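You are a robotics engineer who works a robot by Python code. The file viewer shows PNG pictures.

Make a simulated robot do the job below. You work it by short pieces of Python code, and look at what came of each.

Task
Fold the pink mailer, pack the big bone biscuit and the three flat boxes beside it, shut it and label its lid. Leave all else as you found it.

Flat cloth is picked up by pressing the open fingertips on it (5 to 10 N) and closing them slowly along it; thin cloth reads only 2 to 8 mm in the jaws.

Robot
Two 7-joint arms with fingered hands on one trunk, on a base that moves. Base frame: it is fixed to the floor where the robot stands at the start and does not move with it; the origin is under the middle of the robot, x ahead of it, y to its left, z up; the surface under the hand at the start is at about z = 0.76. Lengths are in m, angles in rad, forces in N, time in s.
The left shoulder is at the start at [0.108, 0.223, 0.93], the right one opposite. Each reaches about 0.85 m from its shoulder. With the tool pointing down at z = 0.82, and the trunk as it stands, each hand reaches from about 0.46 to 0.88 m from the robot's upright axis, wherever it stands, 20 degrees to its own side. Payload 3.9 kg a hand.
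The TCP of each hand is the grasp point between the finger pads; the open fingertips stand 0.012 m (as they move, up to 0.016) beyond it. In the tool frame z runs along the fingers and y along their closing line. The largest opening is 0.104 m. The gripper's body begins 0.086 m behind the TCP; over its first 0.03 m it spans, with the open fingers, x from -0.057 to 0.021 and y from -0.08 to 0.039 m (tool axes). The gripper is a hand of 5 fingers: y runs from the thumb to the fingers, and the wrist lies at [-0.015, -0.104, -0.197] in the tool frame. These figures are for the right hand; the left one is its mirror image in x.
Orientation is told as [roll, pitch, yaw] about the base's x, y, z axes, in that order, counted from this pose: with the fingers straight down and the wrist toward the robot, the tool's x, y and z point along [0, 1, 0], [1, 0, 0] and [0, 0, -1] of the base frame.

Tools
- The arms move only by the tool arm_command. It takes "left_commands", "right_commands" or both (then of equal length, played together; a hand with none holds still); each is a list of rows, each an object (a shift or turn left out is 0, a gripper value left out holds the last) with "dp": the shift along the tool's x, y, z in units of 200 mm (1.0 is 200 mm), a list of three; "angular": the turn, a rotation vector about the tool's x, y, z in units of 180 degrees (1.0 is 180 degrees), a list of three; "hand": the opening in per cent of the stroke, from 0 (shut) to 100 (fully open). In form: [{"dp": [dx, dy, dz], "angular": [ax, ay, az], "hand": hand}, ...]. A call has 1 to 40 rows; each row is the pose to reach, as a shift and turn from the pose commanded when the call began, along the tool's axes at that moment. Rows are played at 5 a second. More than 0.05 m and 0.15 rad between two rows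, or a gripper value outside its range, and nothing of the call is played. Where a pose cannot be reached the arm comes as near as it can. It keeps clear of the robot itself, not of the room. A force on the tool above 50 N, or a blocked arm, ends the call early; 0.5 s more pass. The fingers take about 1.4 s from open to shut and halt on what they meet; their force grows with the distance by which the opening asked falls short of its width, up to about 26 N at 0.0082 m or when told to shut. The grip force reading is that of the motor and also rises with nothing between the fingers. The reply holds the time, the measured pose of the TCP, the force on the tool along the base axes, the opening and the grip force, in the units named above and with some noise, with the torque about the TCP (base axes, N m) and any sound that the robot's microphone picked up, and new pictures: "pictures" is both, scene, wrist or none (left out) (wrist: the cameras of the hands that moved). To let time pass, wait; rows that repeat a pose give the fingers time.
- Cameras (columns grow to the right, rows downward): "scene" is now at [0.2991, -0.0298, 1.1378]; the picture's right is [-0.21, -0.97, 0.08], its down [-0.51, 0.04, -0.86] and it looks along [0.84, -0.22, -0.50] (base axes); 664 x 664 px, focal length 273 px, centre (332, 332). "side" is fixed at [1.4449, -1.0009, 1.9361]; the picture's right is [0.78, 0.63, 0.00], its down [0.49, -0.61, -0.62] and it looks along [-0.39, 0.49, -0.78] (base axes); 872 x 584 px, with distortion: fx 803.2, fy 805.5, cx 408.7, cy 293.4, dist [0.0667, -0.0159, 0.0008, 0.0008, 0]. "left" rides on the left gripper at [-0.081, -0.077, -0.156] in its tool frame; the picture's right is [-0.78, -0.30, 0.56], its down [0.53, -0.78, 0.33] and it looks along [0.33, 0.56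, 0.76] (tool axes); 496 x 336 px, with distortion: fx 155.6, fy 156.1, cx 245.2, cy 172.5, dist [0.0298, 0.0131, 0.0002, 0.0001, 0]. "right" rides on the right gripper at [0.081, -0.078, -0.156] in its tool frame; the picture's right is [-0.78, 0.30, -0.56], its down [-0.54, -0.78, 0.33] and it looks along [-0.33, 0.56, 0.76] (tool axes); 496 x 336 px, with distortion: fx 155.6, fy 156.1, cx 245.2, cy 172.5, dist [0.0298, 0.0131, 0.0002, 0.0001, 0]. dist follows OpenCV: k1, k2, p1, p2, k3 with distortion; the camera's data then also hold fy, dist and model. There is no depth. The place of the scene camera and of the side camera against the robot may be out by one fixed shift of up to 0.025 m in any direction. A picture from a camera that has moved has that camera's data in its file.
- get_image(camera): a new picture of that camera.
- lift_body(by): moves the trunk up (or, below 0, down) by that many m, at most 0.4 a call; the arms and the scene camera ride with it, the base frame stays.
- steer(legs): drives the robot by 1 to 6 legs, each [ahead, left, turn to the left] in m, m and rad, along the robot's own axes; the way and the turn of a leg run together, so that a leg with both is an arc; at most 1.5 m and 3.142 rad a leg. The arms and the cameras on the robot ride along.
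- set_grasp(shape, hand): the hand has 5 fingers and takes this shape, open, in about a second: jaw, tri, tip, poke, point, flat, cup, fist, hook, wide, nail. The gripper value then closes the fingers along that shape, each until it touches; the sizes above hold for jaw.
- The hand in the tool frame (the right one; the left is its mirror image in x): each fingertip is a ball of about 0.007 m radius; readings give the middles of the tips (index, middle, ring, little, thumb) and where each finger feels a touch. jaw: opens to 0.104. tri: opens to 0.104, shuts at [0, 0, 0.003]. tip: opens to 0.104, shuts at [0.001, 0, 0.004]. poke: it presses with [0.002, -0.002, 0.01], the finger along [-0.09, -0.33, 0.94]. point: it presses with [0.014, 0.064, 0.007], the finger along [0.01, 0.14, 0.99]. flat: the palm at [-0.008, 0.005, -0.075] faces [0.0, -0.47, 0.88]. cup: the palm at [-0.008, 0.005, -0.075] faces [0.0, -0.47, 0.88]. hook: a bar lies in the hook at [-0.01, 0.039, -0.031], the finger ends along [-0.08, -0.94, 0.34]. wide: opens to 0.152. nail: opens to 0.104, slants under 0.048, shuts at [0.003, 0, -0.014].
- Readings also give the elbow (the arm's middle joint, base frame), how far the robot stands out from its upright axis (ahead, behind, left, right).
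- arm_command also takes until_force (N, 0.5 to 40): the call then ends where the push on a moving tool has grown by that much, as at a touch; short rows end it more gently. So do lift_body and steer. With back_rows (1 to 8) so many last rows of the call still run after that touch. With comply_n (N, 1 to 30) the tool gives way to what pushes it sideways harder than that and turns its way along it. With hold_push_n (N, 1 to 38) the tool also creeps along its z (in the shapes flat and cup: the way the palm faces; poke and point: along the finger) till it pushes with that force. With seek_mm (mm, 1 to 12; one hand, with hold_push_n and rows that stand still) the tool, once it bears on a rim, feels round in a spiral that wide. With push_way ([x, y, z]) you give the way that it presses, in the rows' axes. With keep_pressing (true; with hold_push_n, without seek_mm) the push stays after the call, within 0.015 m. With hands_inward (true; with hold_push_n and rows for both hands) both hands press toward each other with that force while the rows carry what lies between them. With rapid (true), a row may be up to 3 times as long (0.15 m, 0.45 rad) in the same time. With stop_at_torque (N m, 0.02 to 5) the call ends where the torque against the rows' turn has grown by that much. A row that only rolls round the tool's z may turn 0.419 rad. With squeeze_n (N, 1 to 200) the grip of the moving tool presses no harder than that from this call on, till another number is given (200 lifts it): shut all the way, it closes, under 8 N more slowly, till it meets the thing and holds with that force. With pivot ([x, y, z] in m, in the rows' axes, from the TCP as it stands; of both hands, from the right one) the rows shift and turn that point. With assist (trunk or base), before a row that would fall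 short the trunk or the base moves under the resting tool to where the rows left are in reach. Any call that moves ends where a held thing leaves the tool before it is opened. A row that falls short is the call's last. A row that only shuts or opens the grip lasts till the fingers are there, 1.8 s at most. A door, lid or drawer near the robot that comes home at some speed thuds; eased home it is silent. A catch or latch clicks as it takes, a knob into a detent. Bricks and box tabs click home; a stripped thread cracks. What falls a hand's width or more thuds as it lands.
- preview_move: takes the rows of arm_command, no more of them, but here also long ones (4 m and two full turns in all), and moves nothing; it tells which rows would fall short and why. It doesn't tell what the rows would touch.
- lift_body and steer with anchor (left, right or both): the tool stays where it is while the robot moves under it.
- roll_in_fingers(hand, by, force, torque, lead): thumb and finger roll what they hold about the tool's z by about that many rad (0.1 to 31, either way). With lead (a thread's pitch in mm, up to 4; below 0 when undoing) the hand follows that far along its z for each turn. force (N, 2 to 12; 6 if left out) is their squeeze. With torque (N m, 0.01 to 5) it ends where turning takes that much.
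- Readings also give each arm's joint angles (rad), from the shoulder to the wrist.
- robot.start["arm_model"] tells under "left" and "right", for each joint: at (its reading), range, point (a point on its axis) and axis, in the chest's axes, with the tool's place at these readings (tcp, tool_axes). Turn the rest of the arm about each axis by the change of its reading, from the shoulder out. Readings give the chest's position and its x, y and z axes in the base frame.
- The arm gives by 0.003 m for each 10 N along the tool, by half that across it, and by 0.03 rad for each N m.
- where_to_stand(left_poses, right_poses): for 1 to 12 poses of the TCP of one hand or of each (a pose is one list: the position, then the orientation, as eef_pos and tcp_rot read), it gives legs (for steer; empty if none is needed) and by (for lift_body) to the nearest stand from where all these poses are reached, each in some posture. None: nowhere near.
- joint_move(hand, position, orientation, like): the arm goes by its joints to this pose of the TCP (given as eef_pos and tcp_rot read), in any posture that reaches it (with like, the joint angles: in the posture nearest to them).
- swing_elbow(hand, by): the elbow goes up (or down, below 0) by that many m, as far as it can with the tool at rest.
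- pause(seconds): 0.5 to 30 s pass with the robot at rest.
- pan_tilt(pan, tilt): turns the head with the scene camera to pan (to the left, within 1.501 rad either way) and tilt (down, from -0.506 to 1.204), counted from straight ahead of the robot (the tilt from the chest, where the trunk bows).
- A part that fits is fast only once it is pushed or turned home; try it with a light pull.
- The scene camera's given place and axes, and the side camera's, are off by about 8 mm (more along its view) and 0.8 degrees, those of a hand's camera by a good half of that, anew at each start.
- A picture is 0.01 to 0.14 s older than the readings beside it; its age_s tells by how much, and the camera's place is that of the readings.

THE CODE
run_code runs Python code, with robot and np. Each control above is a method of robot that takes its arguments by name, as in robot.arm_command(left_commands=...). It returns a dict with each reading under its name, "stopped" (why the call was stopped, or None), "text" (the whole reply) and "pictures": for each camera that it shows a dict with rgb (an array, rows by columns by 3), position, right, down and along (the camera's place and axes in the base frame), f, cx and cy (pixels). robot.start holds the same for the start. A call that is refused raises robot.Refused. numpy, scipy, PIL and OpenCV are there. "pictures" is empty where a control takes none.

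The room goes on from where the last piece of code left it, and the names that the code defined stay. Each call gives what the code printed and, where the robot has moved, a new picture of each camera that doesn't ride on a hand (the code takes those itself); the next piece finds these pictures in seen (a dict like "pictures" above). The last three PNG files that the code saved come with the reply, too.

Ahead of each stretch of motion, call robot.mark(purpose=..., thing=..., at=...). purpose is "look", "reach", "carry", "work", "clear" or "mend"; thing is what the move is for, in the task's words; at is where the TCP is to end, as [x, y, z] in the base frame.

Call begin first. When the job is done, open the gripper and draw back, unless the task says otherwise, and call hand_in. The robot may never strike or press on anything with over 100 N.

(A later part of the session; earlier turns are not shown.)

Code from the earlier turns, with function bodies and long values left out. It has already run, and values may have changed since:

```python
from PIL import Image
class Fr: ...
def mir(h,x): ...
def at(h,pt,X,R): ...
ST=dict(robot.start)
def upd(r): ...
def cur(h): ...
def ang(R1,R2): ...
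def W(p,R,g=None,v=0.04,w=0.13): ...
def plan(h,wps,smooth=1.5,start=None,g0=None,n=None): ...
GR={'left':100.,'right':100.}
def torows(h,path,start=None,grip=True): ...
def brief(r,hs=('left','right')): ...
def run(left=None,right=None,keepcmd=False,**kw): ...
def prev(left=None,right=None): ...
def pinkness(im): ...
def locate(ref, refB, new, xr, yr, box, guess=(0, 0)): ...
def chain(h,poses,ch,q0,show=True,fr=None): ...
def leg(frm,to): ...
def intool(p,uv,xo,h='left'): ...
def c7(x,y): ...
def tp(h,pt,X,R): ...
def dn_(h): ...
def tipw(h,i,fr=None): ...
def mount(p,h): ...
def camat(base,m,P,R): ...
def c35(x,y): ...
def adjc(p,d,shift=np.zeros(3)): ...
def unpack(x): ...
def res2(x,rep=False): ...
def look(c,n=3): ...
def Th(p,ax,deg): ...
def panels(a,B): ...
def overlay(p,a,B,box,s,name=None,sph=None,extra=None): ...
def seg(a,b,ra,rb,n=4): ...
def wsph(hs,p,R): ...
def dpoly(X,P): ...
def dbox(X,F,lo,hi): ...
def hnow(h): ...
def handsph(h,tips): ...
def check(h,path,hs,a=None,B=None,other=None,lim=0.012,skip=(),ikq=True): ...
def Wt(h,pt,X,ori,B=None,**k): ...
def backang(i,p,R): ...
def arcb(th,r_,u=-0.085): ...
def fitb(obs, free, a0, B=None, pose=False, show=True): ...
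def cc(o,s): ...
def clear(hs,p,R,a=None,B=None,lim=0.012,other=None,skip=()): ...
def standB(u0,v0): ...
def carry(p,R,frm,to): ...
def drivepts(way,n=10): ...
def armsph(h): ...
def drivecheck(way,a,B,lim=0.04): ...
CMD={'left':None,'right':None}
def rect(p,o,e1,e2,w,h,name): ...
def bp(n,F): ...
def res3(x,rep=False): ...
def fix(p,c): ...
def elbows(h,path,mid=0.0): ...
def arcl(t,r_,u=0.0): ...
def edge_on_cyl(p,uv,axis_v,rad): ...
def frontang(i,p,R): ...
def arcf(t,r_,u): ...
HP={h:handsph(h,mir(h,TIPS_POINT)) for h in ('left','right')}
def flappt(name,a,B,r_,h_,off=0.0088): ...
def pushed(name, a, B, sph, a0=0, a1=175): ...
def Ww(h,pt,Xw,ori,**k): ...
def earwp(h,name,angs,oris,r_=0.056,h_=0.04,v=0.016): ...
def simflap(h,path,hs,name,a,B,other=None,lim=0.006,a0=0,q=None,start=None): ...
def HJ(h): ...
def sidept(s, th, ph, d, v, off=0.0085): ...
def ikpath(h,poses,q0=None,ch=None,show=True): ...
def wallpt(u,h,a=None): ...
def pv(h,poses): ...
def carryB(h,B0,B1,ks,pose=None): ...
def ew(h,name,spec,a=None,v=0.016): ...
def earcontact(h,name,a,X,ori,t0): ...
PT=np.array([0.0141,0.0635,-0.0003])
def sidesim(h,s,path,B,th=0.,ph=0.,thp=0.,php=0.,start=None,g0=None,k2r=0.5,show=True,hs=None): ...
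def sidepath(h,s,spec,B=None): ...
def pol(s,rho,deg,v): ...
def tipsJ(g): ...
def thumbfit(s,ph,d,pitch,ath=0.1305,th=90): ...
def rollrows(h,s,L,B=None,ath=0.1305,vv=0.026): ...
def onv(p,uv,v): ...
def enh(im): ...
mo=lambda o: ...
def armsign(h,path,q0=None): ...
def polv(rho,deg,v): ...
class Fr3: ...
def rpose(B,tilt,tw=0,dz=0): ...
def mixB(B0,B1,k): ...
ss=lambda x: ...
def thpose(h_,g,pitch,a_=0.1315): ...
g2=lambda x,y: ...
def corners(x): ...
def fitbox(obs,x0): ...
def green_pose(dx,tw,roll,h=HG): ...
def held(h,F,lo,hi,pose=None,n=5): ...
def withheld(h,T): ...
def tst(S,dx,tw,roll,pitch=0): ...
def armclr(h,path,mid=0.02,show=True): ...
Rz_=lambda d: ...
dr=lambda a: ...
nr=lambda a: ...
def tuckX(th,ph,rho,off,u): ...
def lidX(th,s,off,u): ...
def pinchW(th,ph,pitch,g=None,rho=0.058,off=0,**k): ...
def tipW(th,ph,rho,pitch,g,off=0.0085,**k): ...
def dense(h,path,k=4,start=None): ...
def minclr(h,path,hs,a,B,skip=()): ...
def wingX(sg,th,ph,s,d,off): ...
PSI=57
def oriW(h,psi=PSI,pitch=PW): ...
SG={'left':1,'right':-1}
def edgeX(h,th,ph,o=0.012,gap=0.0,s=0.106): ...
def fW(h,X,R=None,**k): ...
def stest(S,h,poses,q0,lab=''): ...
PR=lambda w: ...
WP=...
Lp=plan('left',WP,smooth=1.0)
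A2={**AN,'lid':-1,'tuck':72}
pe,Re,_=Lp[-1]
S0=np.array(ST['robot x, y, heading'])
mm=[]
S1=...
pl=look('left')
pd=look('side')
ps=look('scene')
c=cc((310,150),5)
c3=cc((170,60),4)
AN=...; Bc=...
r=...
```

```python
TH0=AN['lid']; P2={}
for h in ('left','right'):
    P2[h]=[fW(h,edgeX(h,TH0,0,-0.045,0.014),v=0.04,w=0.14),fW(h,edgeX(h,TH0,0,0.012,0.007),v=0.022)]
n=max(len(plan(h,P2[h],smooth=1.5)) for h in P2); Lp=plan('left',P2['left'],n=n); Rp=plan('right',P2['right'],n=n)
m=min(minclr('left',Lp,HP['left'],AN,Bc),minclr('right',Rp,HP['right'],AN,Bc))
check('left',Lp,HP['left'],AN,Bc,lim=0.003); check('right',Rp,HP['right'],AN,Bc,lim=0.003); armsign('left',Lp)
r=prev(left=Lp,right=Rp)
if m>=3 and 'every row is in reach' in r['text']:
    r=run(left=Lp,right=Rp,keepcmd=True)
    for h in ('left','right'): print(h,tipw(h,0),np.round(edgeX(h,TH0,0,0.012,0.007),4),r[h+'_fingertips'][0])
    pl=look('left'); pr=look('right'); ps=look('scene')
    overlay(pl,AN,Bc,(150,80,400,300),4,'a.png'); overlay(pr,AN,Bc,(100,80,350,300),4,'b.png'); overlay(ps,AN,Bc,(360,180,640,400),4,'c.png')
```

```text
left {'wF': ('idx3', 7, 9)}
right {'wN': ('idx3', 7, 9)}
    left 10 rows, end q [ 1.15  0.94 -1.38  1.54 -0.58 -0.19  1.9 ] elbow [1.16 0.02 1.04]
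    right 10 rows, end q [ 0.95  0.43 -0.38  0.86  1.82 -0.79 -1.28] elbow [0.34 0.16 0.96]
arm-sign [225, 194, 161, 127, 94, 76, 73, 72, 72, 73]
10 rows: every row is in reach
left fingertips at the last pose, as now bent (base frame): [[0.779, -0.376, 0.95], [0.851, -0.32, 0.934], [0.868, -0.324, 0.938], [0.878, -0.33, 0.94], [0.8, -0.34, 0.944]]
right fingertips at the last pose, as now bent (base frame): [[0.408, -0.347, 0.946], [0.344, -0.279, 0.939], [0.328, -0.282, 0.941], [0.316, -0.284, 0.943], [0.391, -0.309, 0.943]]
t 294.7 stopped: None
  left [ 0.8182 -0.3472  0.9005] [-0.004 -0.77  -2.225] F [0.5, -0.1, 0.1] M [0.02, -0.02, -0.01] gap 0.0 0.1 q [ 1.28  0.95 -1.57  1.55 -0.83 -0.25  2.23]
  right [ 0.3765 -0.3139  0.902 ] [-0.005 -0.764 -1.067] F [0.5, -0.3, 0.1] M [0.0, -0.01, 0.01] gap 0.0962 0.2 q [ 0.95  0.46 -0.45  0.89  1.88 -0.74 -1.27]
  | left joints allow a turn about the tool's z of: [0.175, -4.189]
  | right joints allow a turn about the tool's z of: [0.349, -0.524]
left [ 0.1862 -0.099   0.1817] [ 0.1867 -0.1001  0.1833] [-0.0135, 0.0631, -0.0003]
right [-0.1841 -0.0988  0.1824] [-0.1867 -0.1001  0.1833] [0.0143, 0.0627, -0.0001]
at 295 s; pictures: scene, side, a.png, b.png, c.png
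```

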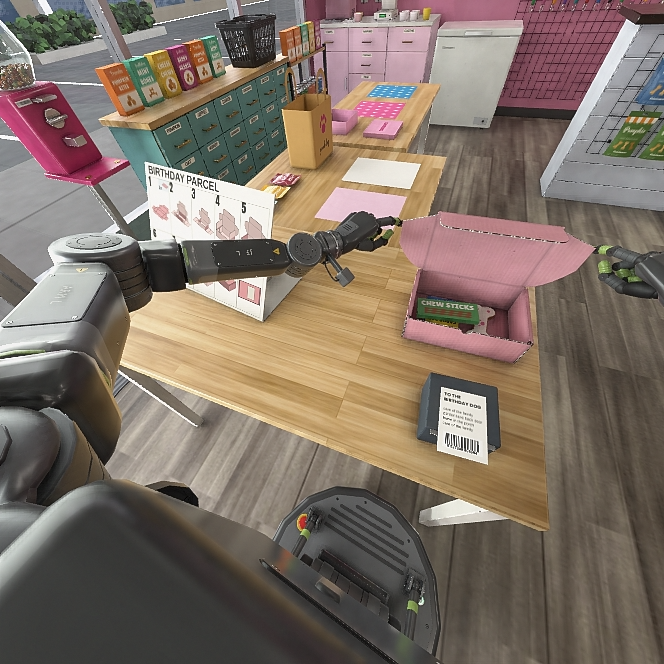

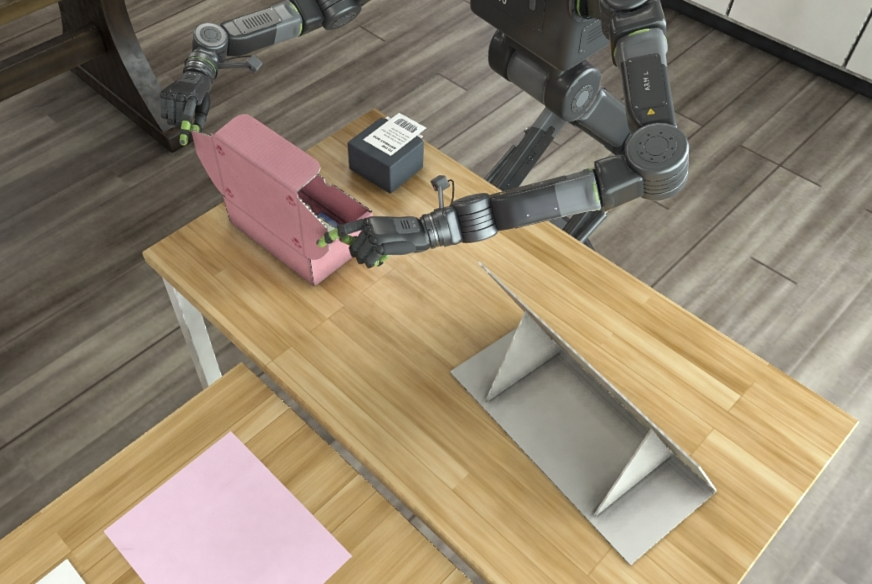

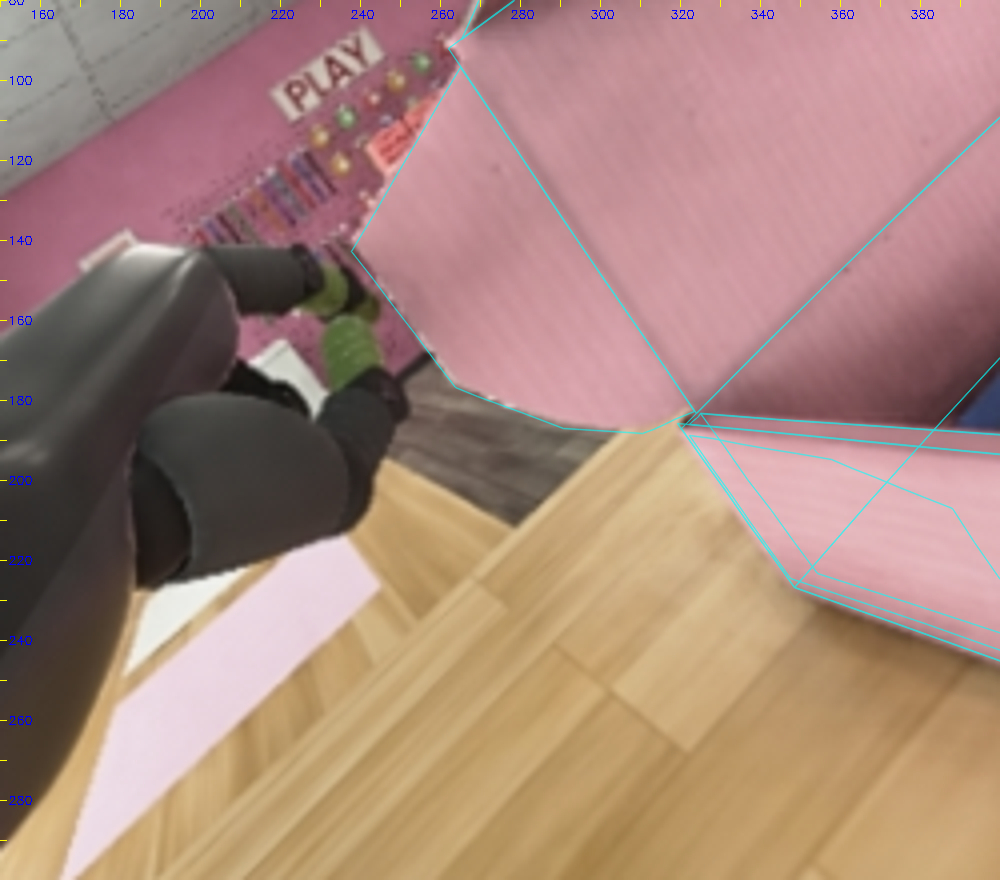

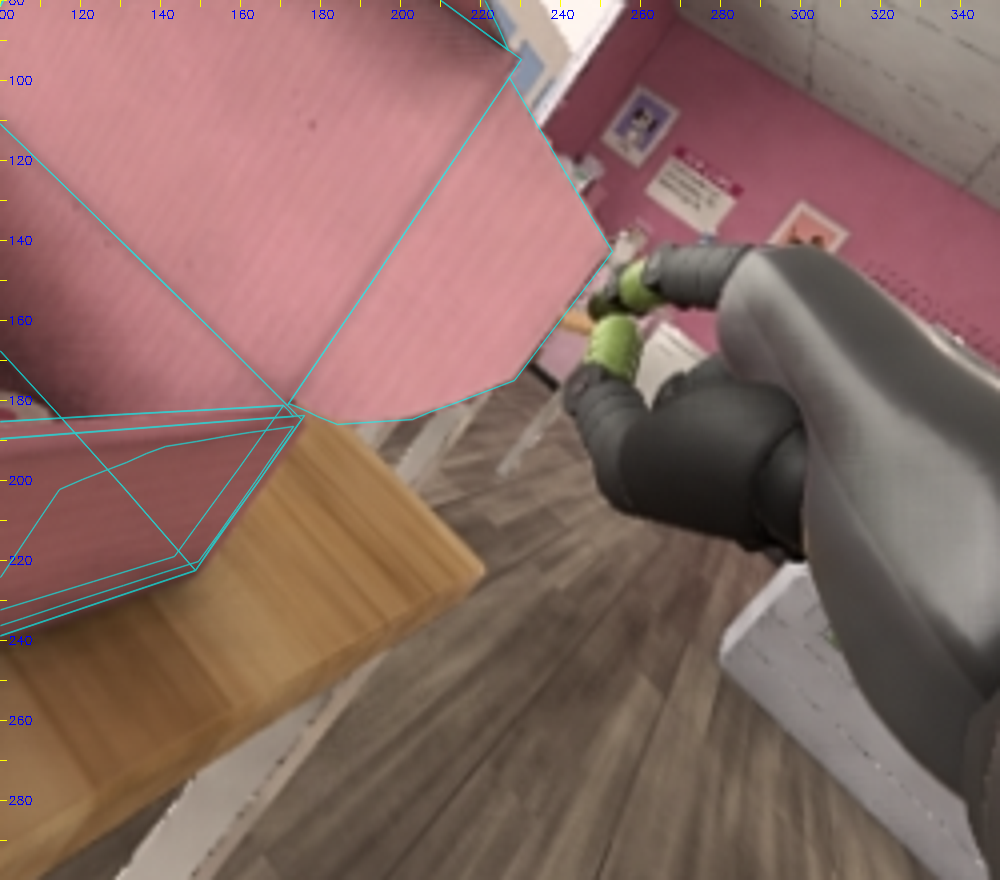

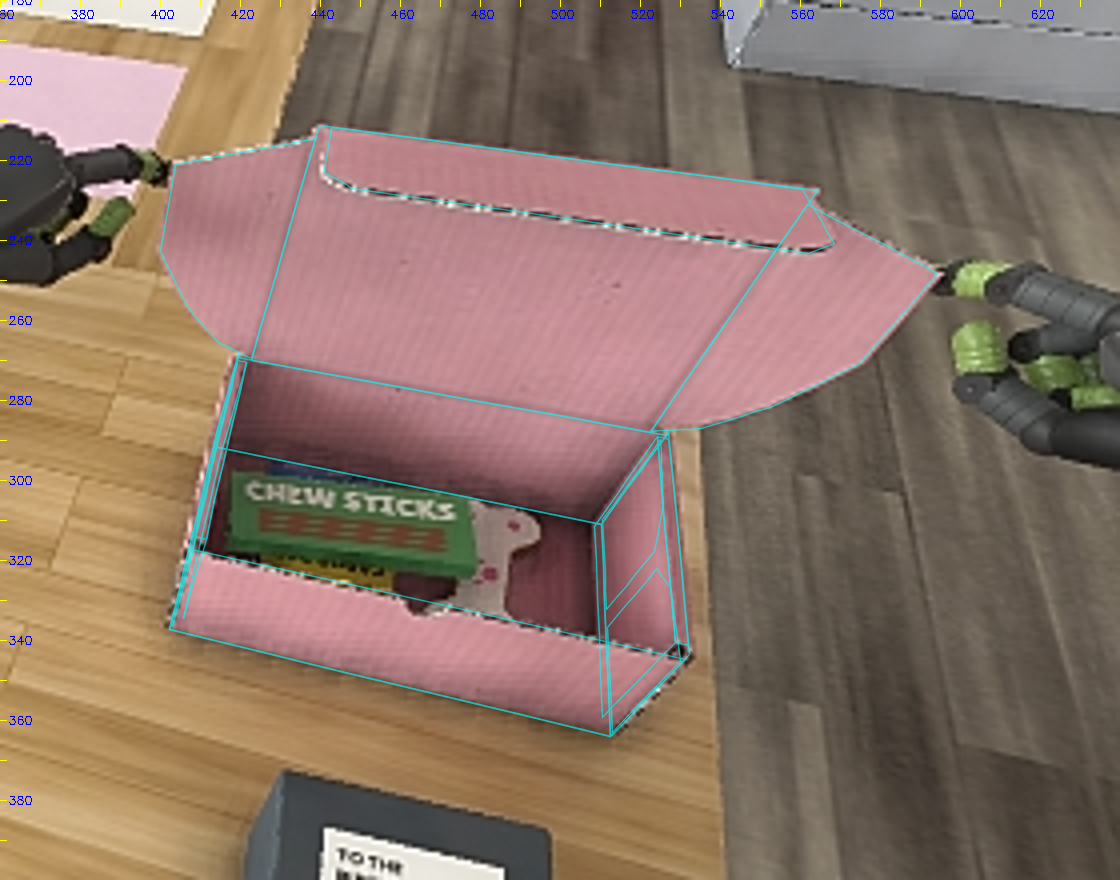

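```python
CMD['right']=(CMD['right'][0]+Bc.R@[0.0015,0.001,-0.001],CMD['right'][1]); CMD['left']=(CMD['left'][0]+Bc.R@[-0.0005,0.001,-0.001],CMD['left'][1])
def wingW(h):
    return [fW(h,edgeX(h,TH0,0,0.018,0.003),v=0.008)]+[fW(h,edgeX(h,th,ph,0.013),v=0.016) for th,ph in ((5,8),(9,20),(10,35),(10,48),(10,57))]+[fW(h,wingX(SG[h],10,72,0.106,0.0525,0.0088),v=0.014)]
Lp=plan('left',wingW('left'),smooth=0.8); Rp=plan('right',wingW('right'),smooth=0.8,n=len(Lp))
r=prev(left=Lp,right=Rp)
if 'every row is in reach' in r['text']:
    robot.mark(purpose='work',thing='lid wings of the pink mailer',at=fW('left',wingX(1,58,99,0.106,0.05,0.0088))['p'].tolist())
    r=run(left=Lp,right=Rp,keepcmd=True)
    for h in ('left','right'): print(h,tipw(h,0),np.round(wingX(SG[h],10,72,0.106,0.0525,0.0088),4),r[h+'_fingertips'][0])
    A2={**AN,'lid':10,'wN':72,'wF':72}
    pl=look('left'); pr=look('right'); ps=look('scene'); pd=look('side')
    Image.fromarray(np.hstack([overlay(pl,A2,Bc,(170,60,400,300),3.3),overlay(pr,A2,Bc,(100,60,330,300),3.3)])).save('a.png'); overlay(pd,A2,Bc,(170,80,430,310),4,'b.png'); overlay(ps,A2,Bc,(360,180,640,400),4,'c.png')
```

```text
9 rows: every row is in reach
left fingertips at the last pose, as now bent (base frame): [[0.738, -0.288, 0.937], [0.811, -0.23, 0.93], [0.827, -0.236, 0.932], [0.839, -0.24, 0.934], [0.76, -0.252, 0.934]]
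right fingertips at the last pose, as now bent (base frame): [[0.462, -0.267, 0.937], [0.397, -0.199, 0.93], [0.382, -0.202, 0.932], [0.37, -0.205, 0.934], [0.444, -0.229, 0.934]]
t 297.0 stopped: None
  left [ 0.7783 -0.2609  0.893 ] [-0.009 -0.773 -2.21 ] F [3.3, -1.1, 1.3] M [0.01, 0.23, 0.15] gap 0.096 0.0 q [ 1.33  0.99 -1.75  1.89 -0.6  -0.57  2.  ]
  right [ 0.4292 -0.2323  0.8918] [ 0.    -0.768 -1.073] F [-2.6, 0.7, 0.5] M [-0.01, -0.12, -0.02] gap 0.0001 0.1 q [ 0.68  0.68 -0.56  1.45  1.77 -0.48 -0.92]
  | left_touch: [[-0.0184, 0.0659, 0.0037], -, -, -, -]
  | right_touch: [[0.0205, 0.0641, 0.002], -, -, -, -]
  | left joints allow a turn about the tool's z of: [0.524, -2.618]
  | right joints allow a turn about the tool's z of: [0.0, -2.443]
left [ 0.1412 -0.0154  0.1742] [ 0.1376 -0.0156  0.1735] [-0.0134, 0.0621, -0.001]
right [-0.1376 -0.0135  0.173 ] [-0.1376 -0.0156  0.1735] [0.0146, 0.0632, -0.0003]
at 297 s; pictures: scene, side, a.png, b.png, c.png
```

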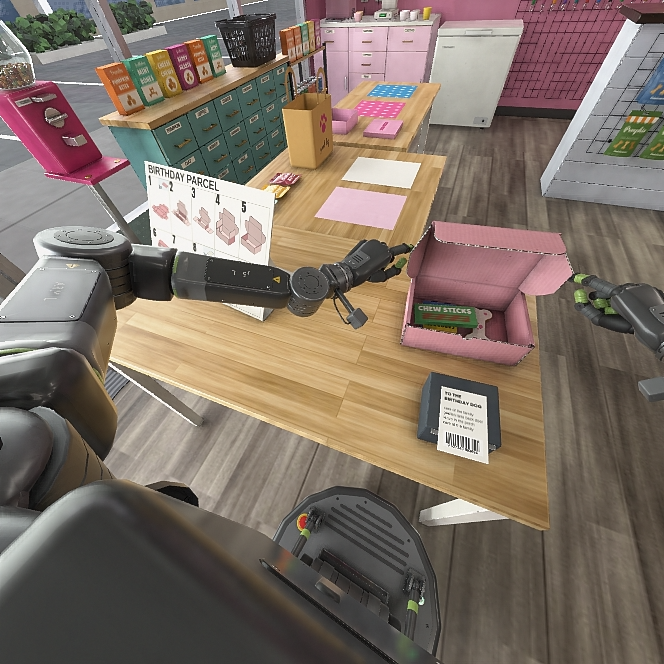

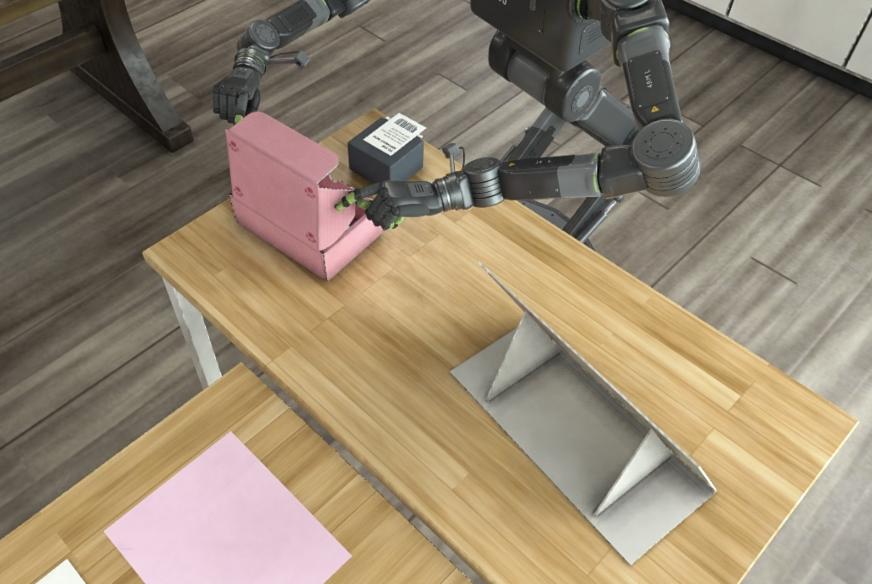

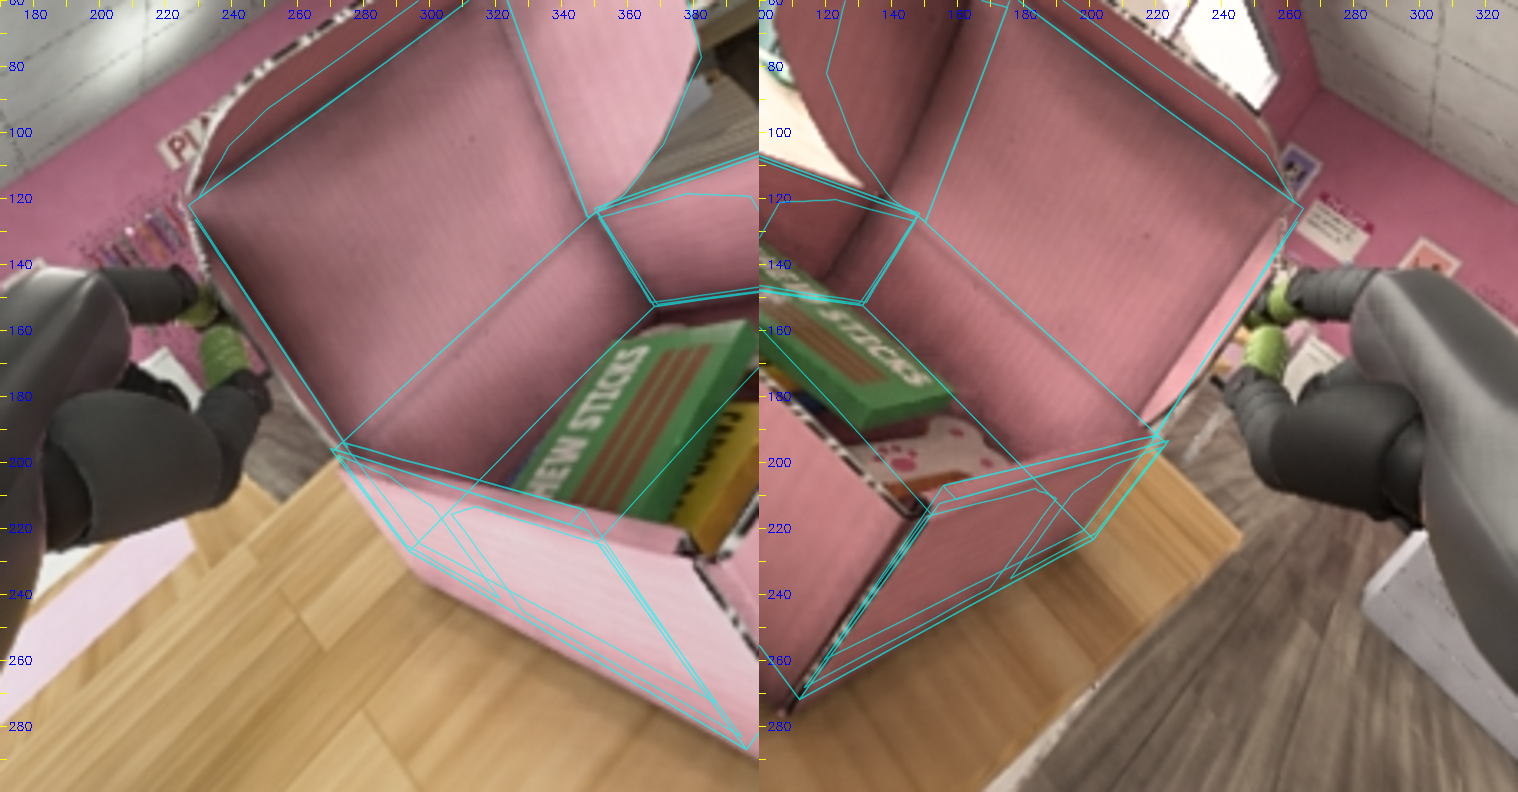

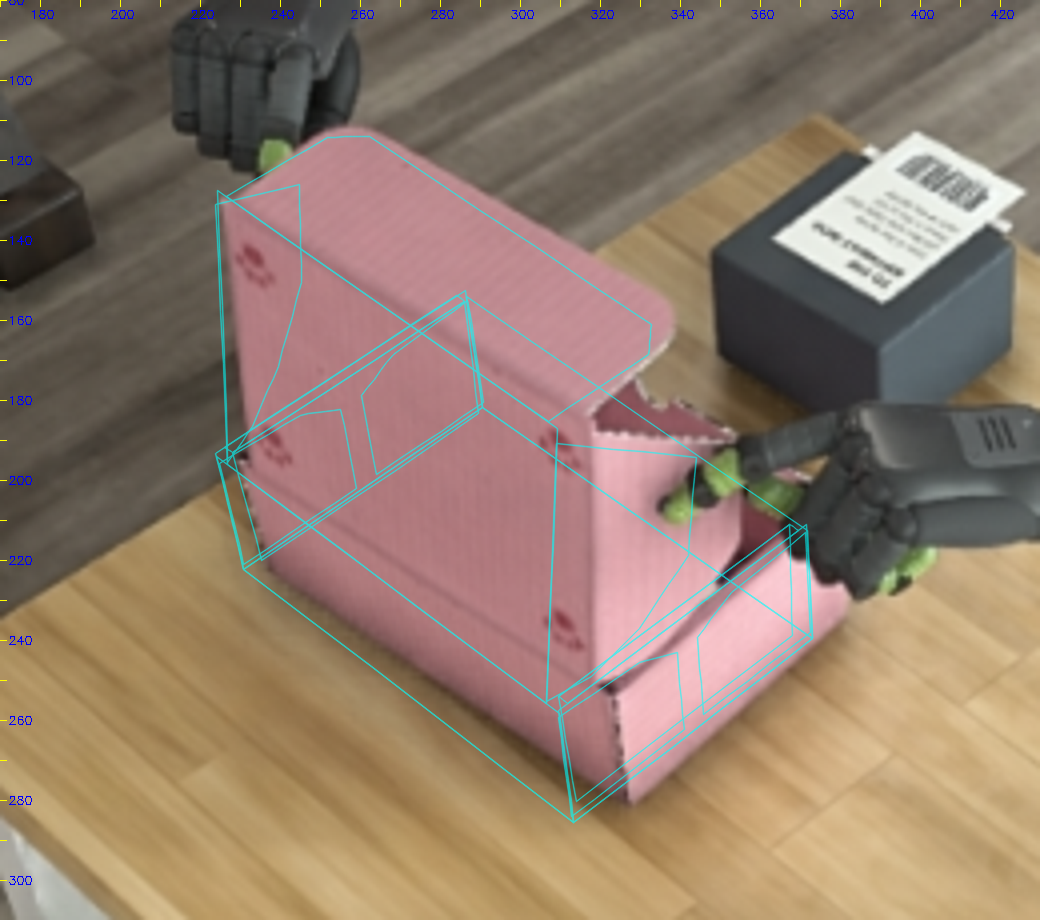

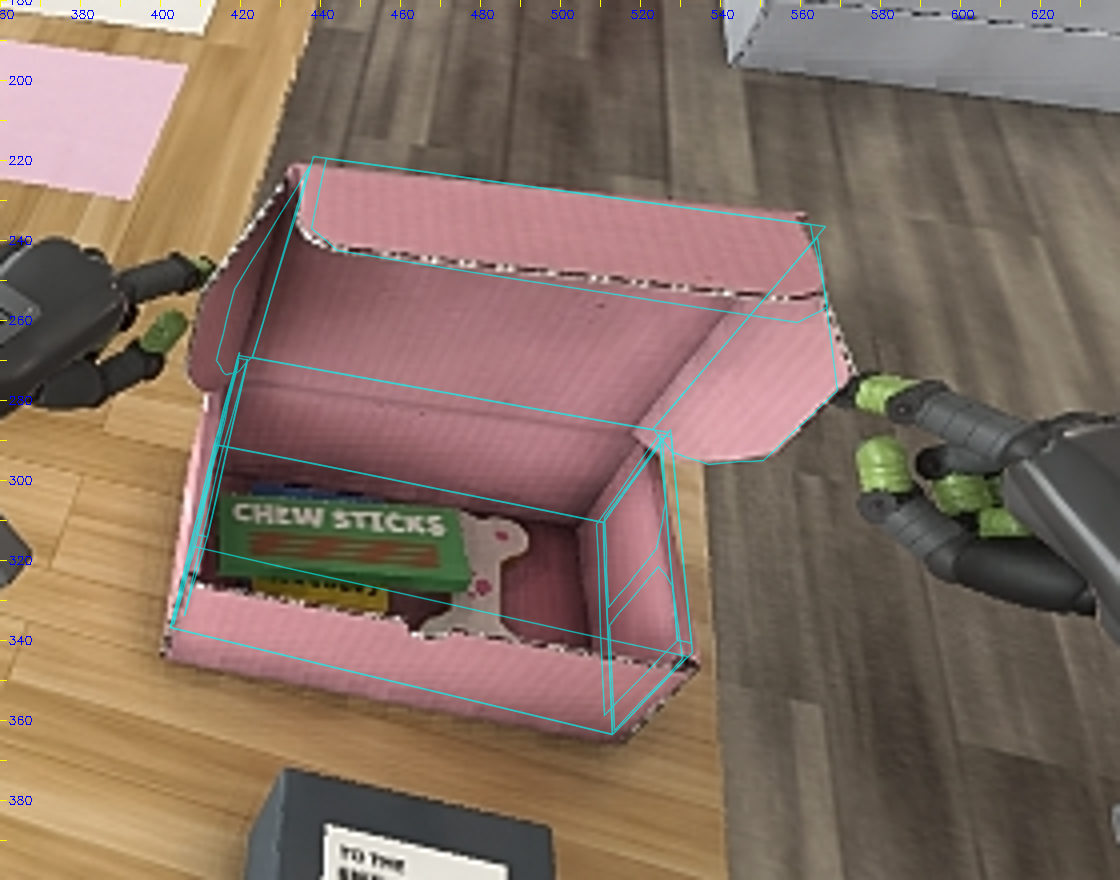

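```python
c=cc((360,180),4); c3=cc((170,80),4)
AN,Bc=fitb([(ps,'floor',2,c(163,657)),(ps,'floor',3,c(623,742)),(ps,'front',3,c(699,660)),(ps,'lid',2,c(290,166)),(ps,'lid',1,c(806,215)),(ps,'wN',4,c(853,373)),(ps,'wN',3,c(765,460)),(ps,'wF',4,c(200,298)),(ps,'wF',3,c(190,372)),
 (pd,'floor',0,c3(265,571)),(pd,'floor',1,c3(632,804)),(pd,'lid',2,c3(590,415)),(pd,'lid',1,c3(219,196)),(pd,'wF',4,c3(742,437)),(pd,'wF',3,c3(742,545))],['lid','wN','wF'],A2,Bc,pose=True)
print(Bc.c,Bc.yaw)
def wingL(sg,th,ph,X):
    o=wingX(sg,th,ph,0,0,0); return np.round([(X-o)@(wingX(sg,th,ph,*e)-o) for e in np.eye(3)],4)
for h,k in (('left','wF'),('right','wN')): print(h,tipw(h,0),'s,d,off',wingL(SG[h],AN['lid'],AN[k],tipw(h,0)))
Image.fromarray(np.hstack([overlay(pl,AN,Bc,(170,60,400,300),3.3),overlay(pr,AN,Bc,(100,60,330,300),3.3)])).save('a.png'); overlay(pd,AN,Bc,(170,80,430,310),4,'b.png'); overlay(ps,AN,Bc,(360,180,640,400),4,'c.png')
```

```text
{'lid': 6.5, 'wN': 67.4, 'wF': 62.5} pose [ 3.9 14.9  4.8] res [1.7, 1.3, -0.9, 0.2, -0.8, 1.5, 1.1, 0.6, -0.2, 0.5, -1.5, 0.4, 1.4, -2.2, 1.0, -0.7, -0.9, -0.2, -0.2, 0.4, -1.6, -0.5, 1.5, 0.2, 1.0, 0.9, 0.1, 1.5, -0.8, -1.4]
[ 0.60576842 -0.24707922  0.7629511 ] 0.007598849280714318
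left [ 0.1354 -0.0419  0.1742] s,d,off [0.1007 0.0346 0.0073]
right [-0.1423 -0.0169  0.173 ] s,d,off [0.1023 0.0595 0.0069]
at 297 s; pictures: a.png, b.png, c.png
```

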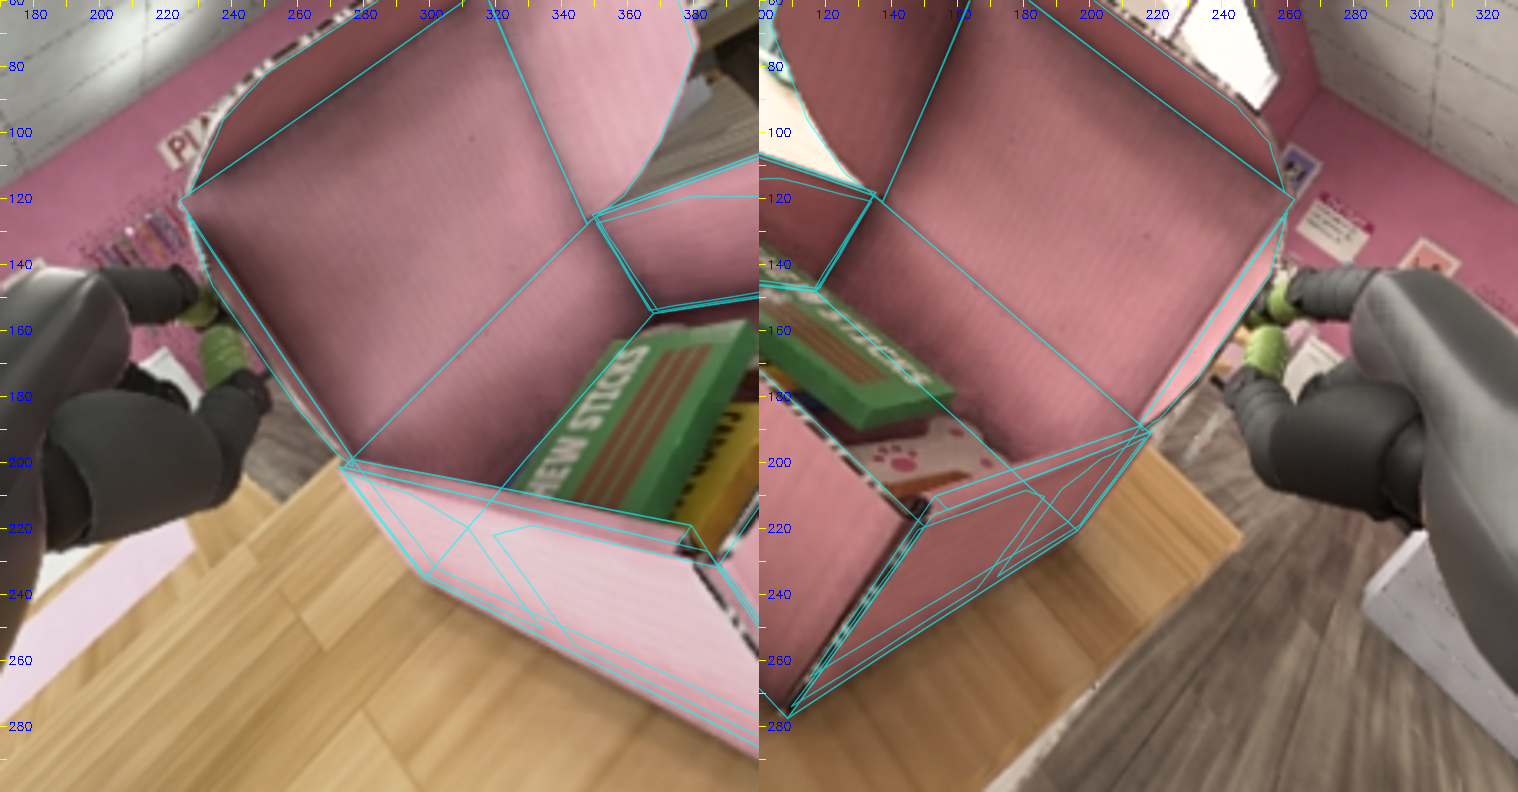

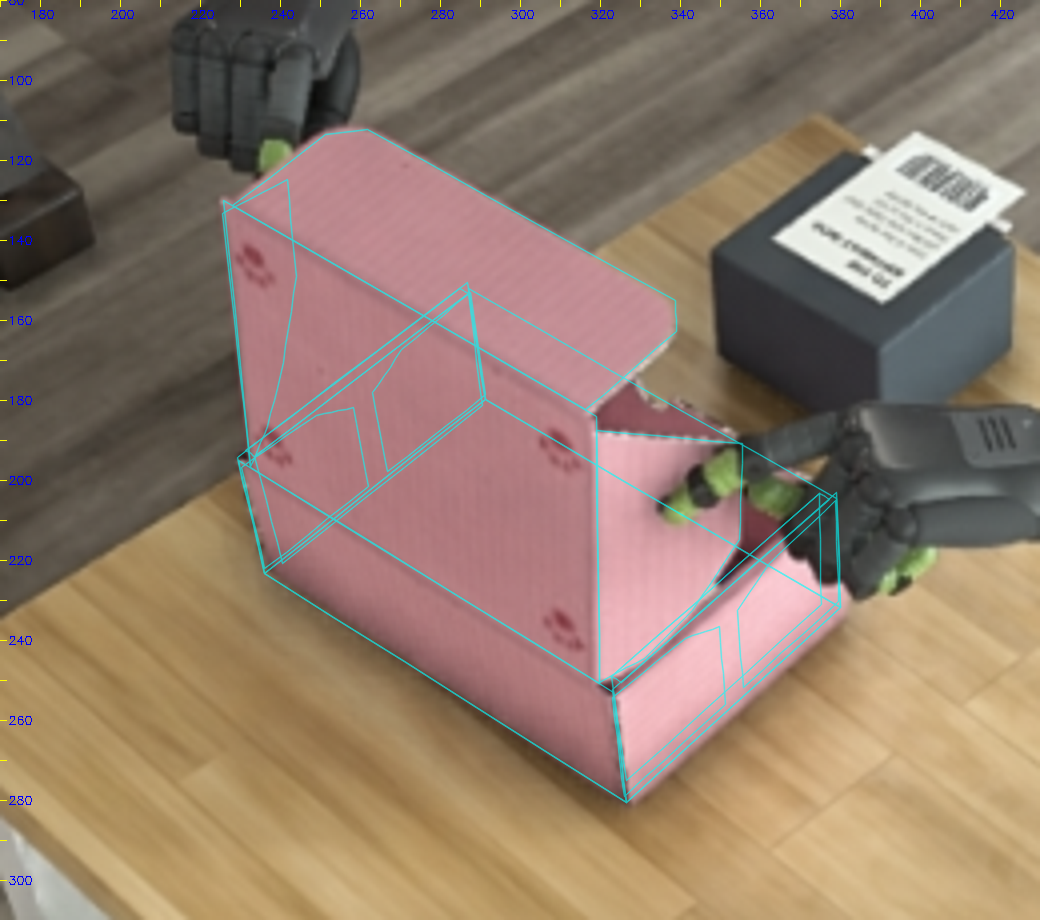

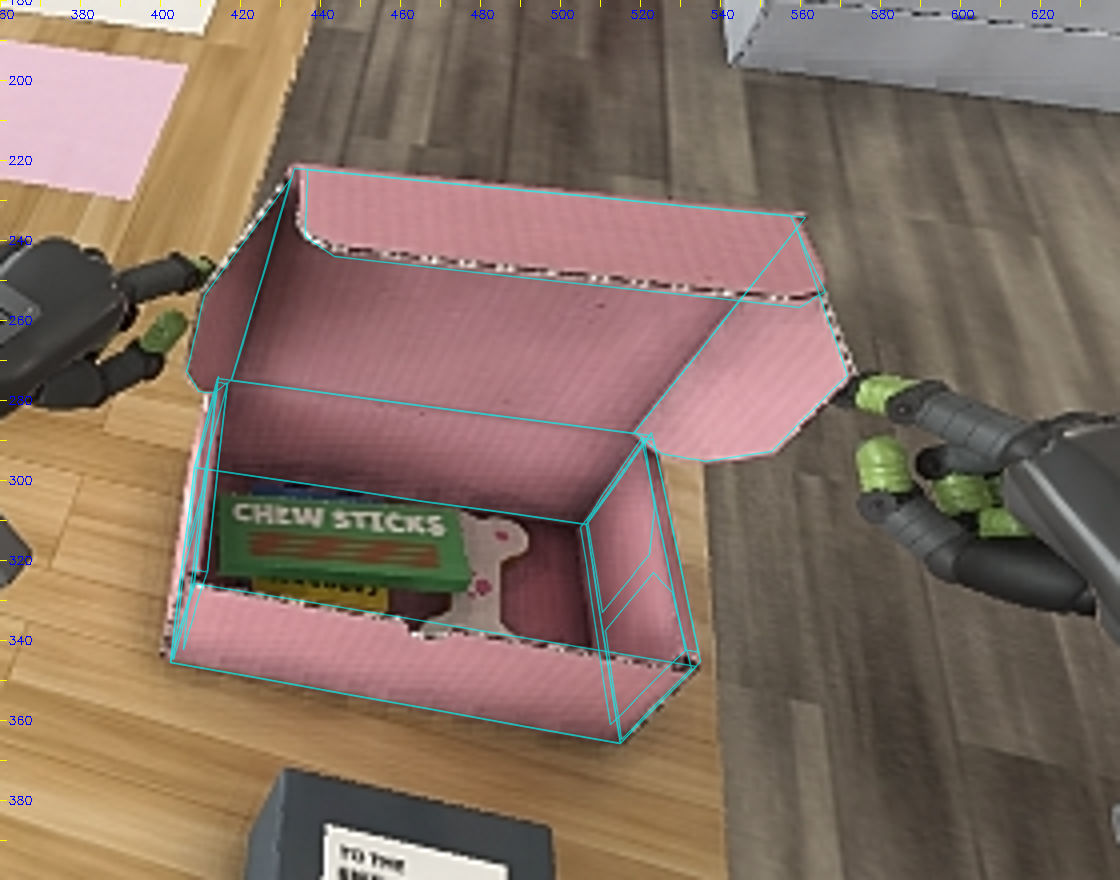

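```python
def edgeX(h,th,ph,o=0.012,gap=0.0,s=0.106,psi=None):
    sg=SG[h]; a=np.radians(psi or PSI); f=np.array([-sg*np.cos(a),-np.sin(a),0]); nf=np.array([-sg*np.sin(a),np.cos(a),0])
    return wingX(sg,th,ph,s,0.067,0)-(0.0088+gap)*nf+o*f
P2={}
for h,k,psi0,o0 in (('left','wF',61.8,0.032),('right','wN',52.2,0.008)):
    CMD[h]=None; X0=Bc.l(cur(h)[0]+cur(h)[1]@mir(h,PT)); dX=X0-edgeX(h,AN['lid'],AN[k],o0,0,0.101,psi0); print(h,np.round(dX,4))
    P2[h]=[fW(h,edgeX(h,th,ph,o0,0,0.101,psi0)+dX*w_,oriW(h,psi0),v=0.016) for th,ph,w_ in ((5,48,0.8),(3,33,0.4),(2,20,0))]
    P2[h]+=[fW(h,edgeX(h,1,16,o0*0.7+0.003,0.006,0.103,(psi0+75)/2),oriW(h,(psi0+75)/2),v=0.014),fW(h,edgeX(h,1,20,0.012,0.009,0.107,75),oriW(h,75),v=0.014)]
n=max(len(plan(h,P2[h],smooth=0.8)) for h in P2); Lp=plan('left',P2['left'],smooth=0.8,n=n); Rp=plan('right',P2['right'],smooth=0.8,n=n)
A2={**AN,'lid':1,'wN':24,'wF':22}
print(clear(HP['left'],*Lp[-1][:2],A2,Bc,0.02),clear(HP['right'],*Rp[-1][:2],A2,Bc,0.02))
r=prev(left=Lp,right=Rp)
if 'every row is in reach' in r['text']:
    robot.mark(purpose='mend',thing='lid wings of the pink mailer',at=Lp[-1][0].tolist())
    r=run(left=Lp,right=Rp,keepcmd=True)
    pl=look('left'); pr=look('right'); ps=look('scene'); pd=look('side')
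    Image.fromarray(np.hstack([overlay(pl,A2,Bc,(170,60,400,300),3.3),overlay(pr,A2,Bc,(100,60,330,300),3.3)])).save('a.png'); overlay(pd,A2,Bc,(170,80,430,310),4,'b.png'); overlay(ps,A2,Bc,(360,180,640,400),4,'c.png')
```

```text
left [-0.0026 -0.0004  0.0038]
right [-0.0018  0.0019  0.0026]
{'wF': ('idx2', 11)} {'wN': ('idx2', 12)}
9 rows: every row is in reach
left fingertips at the last pose, as now bent (base frame): [[0.795, -0.317, 0.946], [0.84, -0.236, 0.94], [0.856, -0.235, 0.942], [0.869, -0.235, 0.945], [0.801, -0.276, 0.944]]
right fingertips at the last pose, as now bent (base frame): [[0.416, -0.322, 0.947], [0.368, -0.241, 0.941], [0.352, -0.241, 0.943], [0.339, -0.24, 0.945], [0.407, -0.281, 0.945]]
t 299.3 stopped: None
  left [ 0.8195 -0.2761  0.9026] [ 0.005 -0.767 -1.839] F [-0.3, -0.6, 0.0] M [0.0, -0.01, 0.01] gap 0.096 0.2 q [ 1.34  0.94 -1.76  1.97 -0.34 -1.04  1.84]
  right [ 0.3882 -0.2814  0.9042] [-0.01  -0.766 -1.295] F [0.3, -0.2, 1.5] M [-0.01, -0.01, -0.01] gap 0.0001 0.0 q [ 0.84  0.69 -0.73  1.36  1.38 -0.27 -0.45]
  | left joints allow a turn about the tool's z of: [5.585, -1.92]
  | right joints allow a turn about the tool's z of: [0.0, 0.0]
at 299 s; pictures: scene, side, a.png, b.png, c.png
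```

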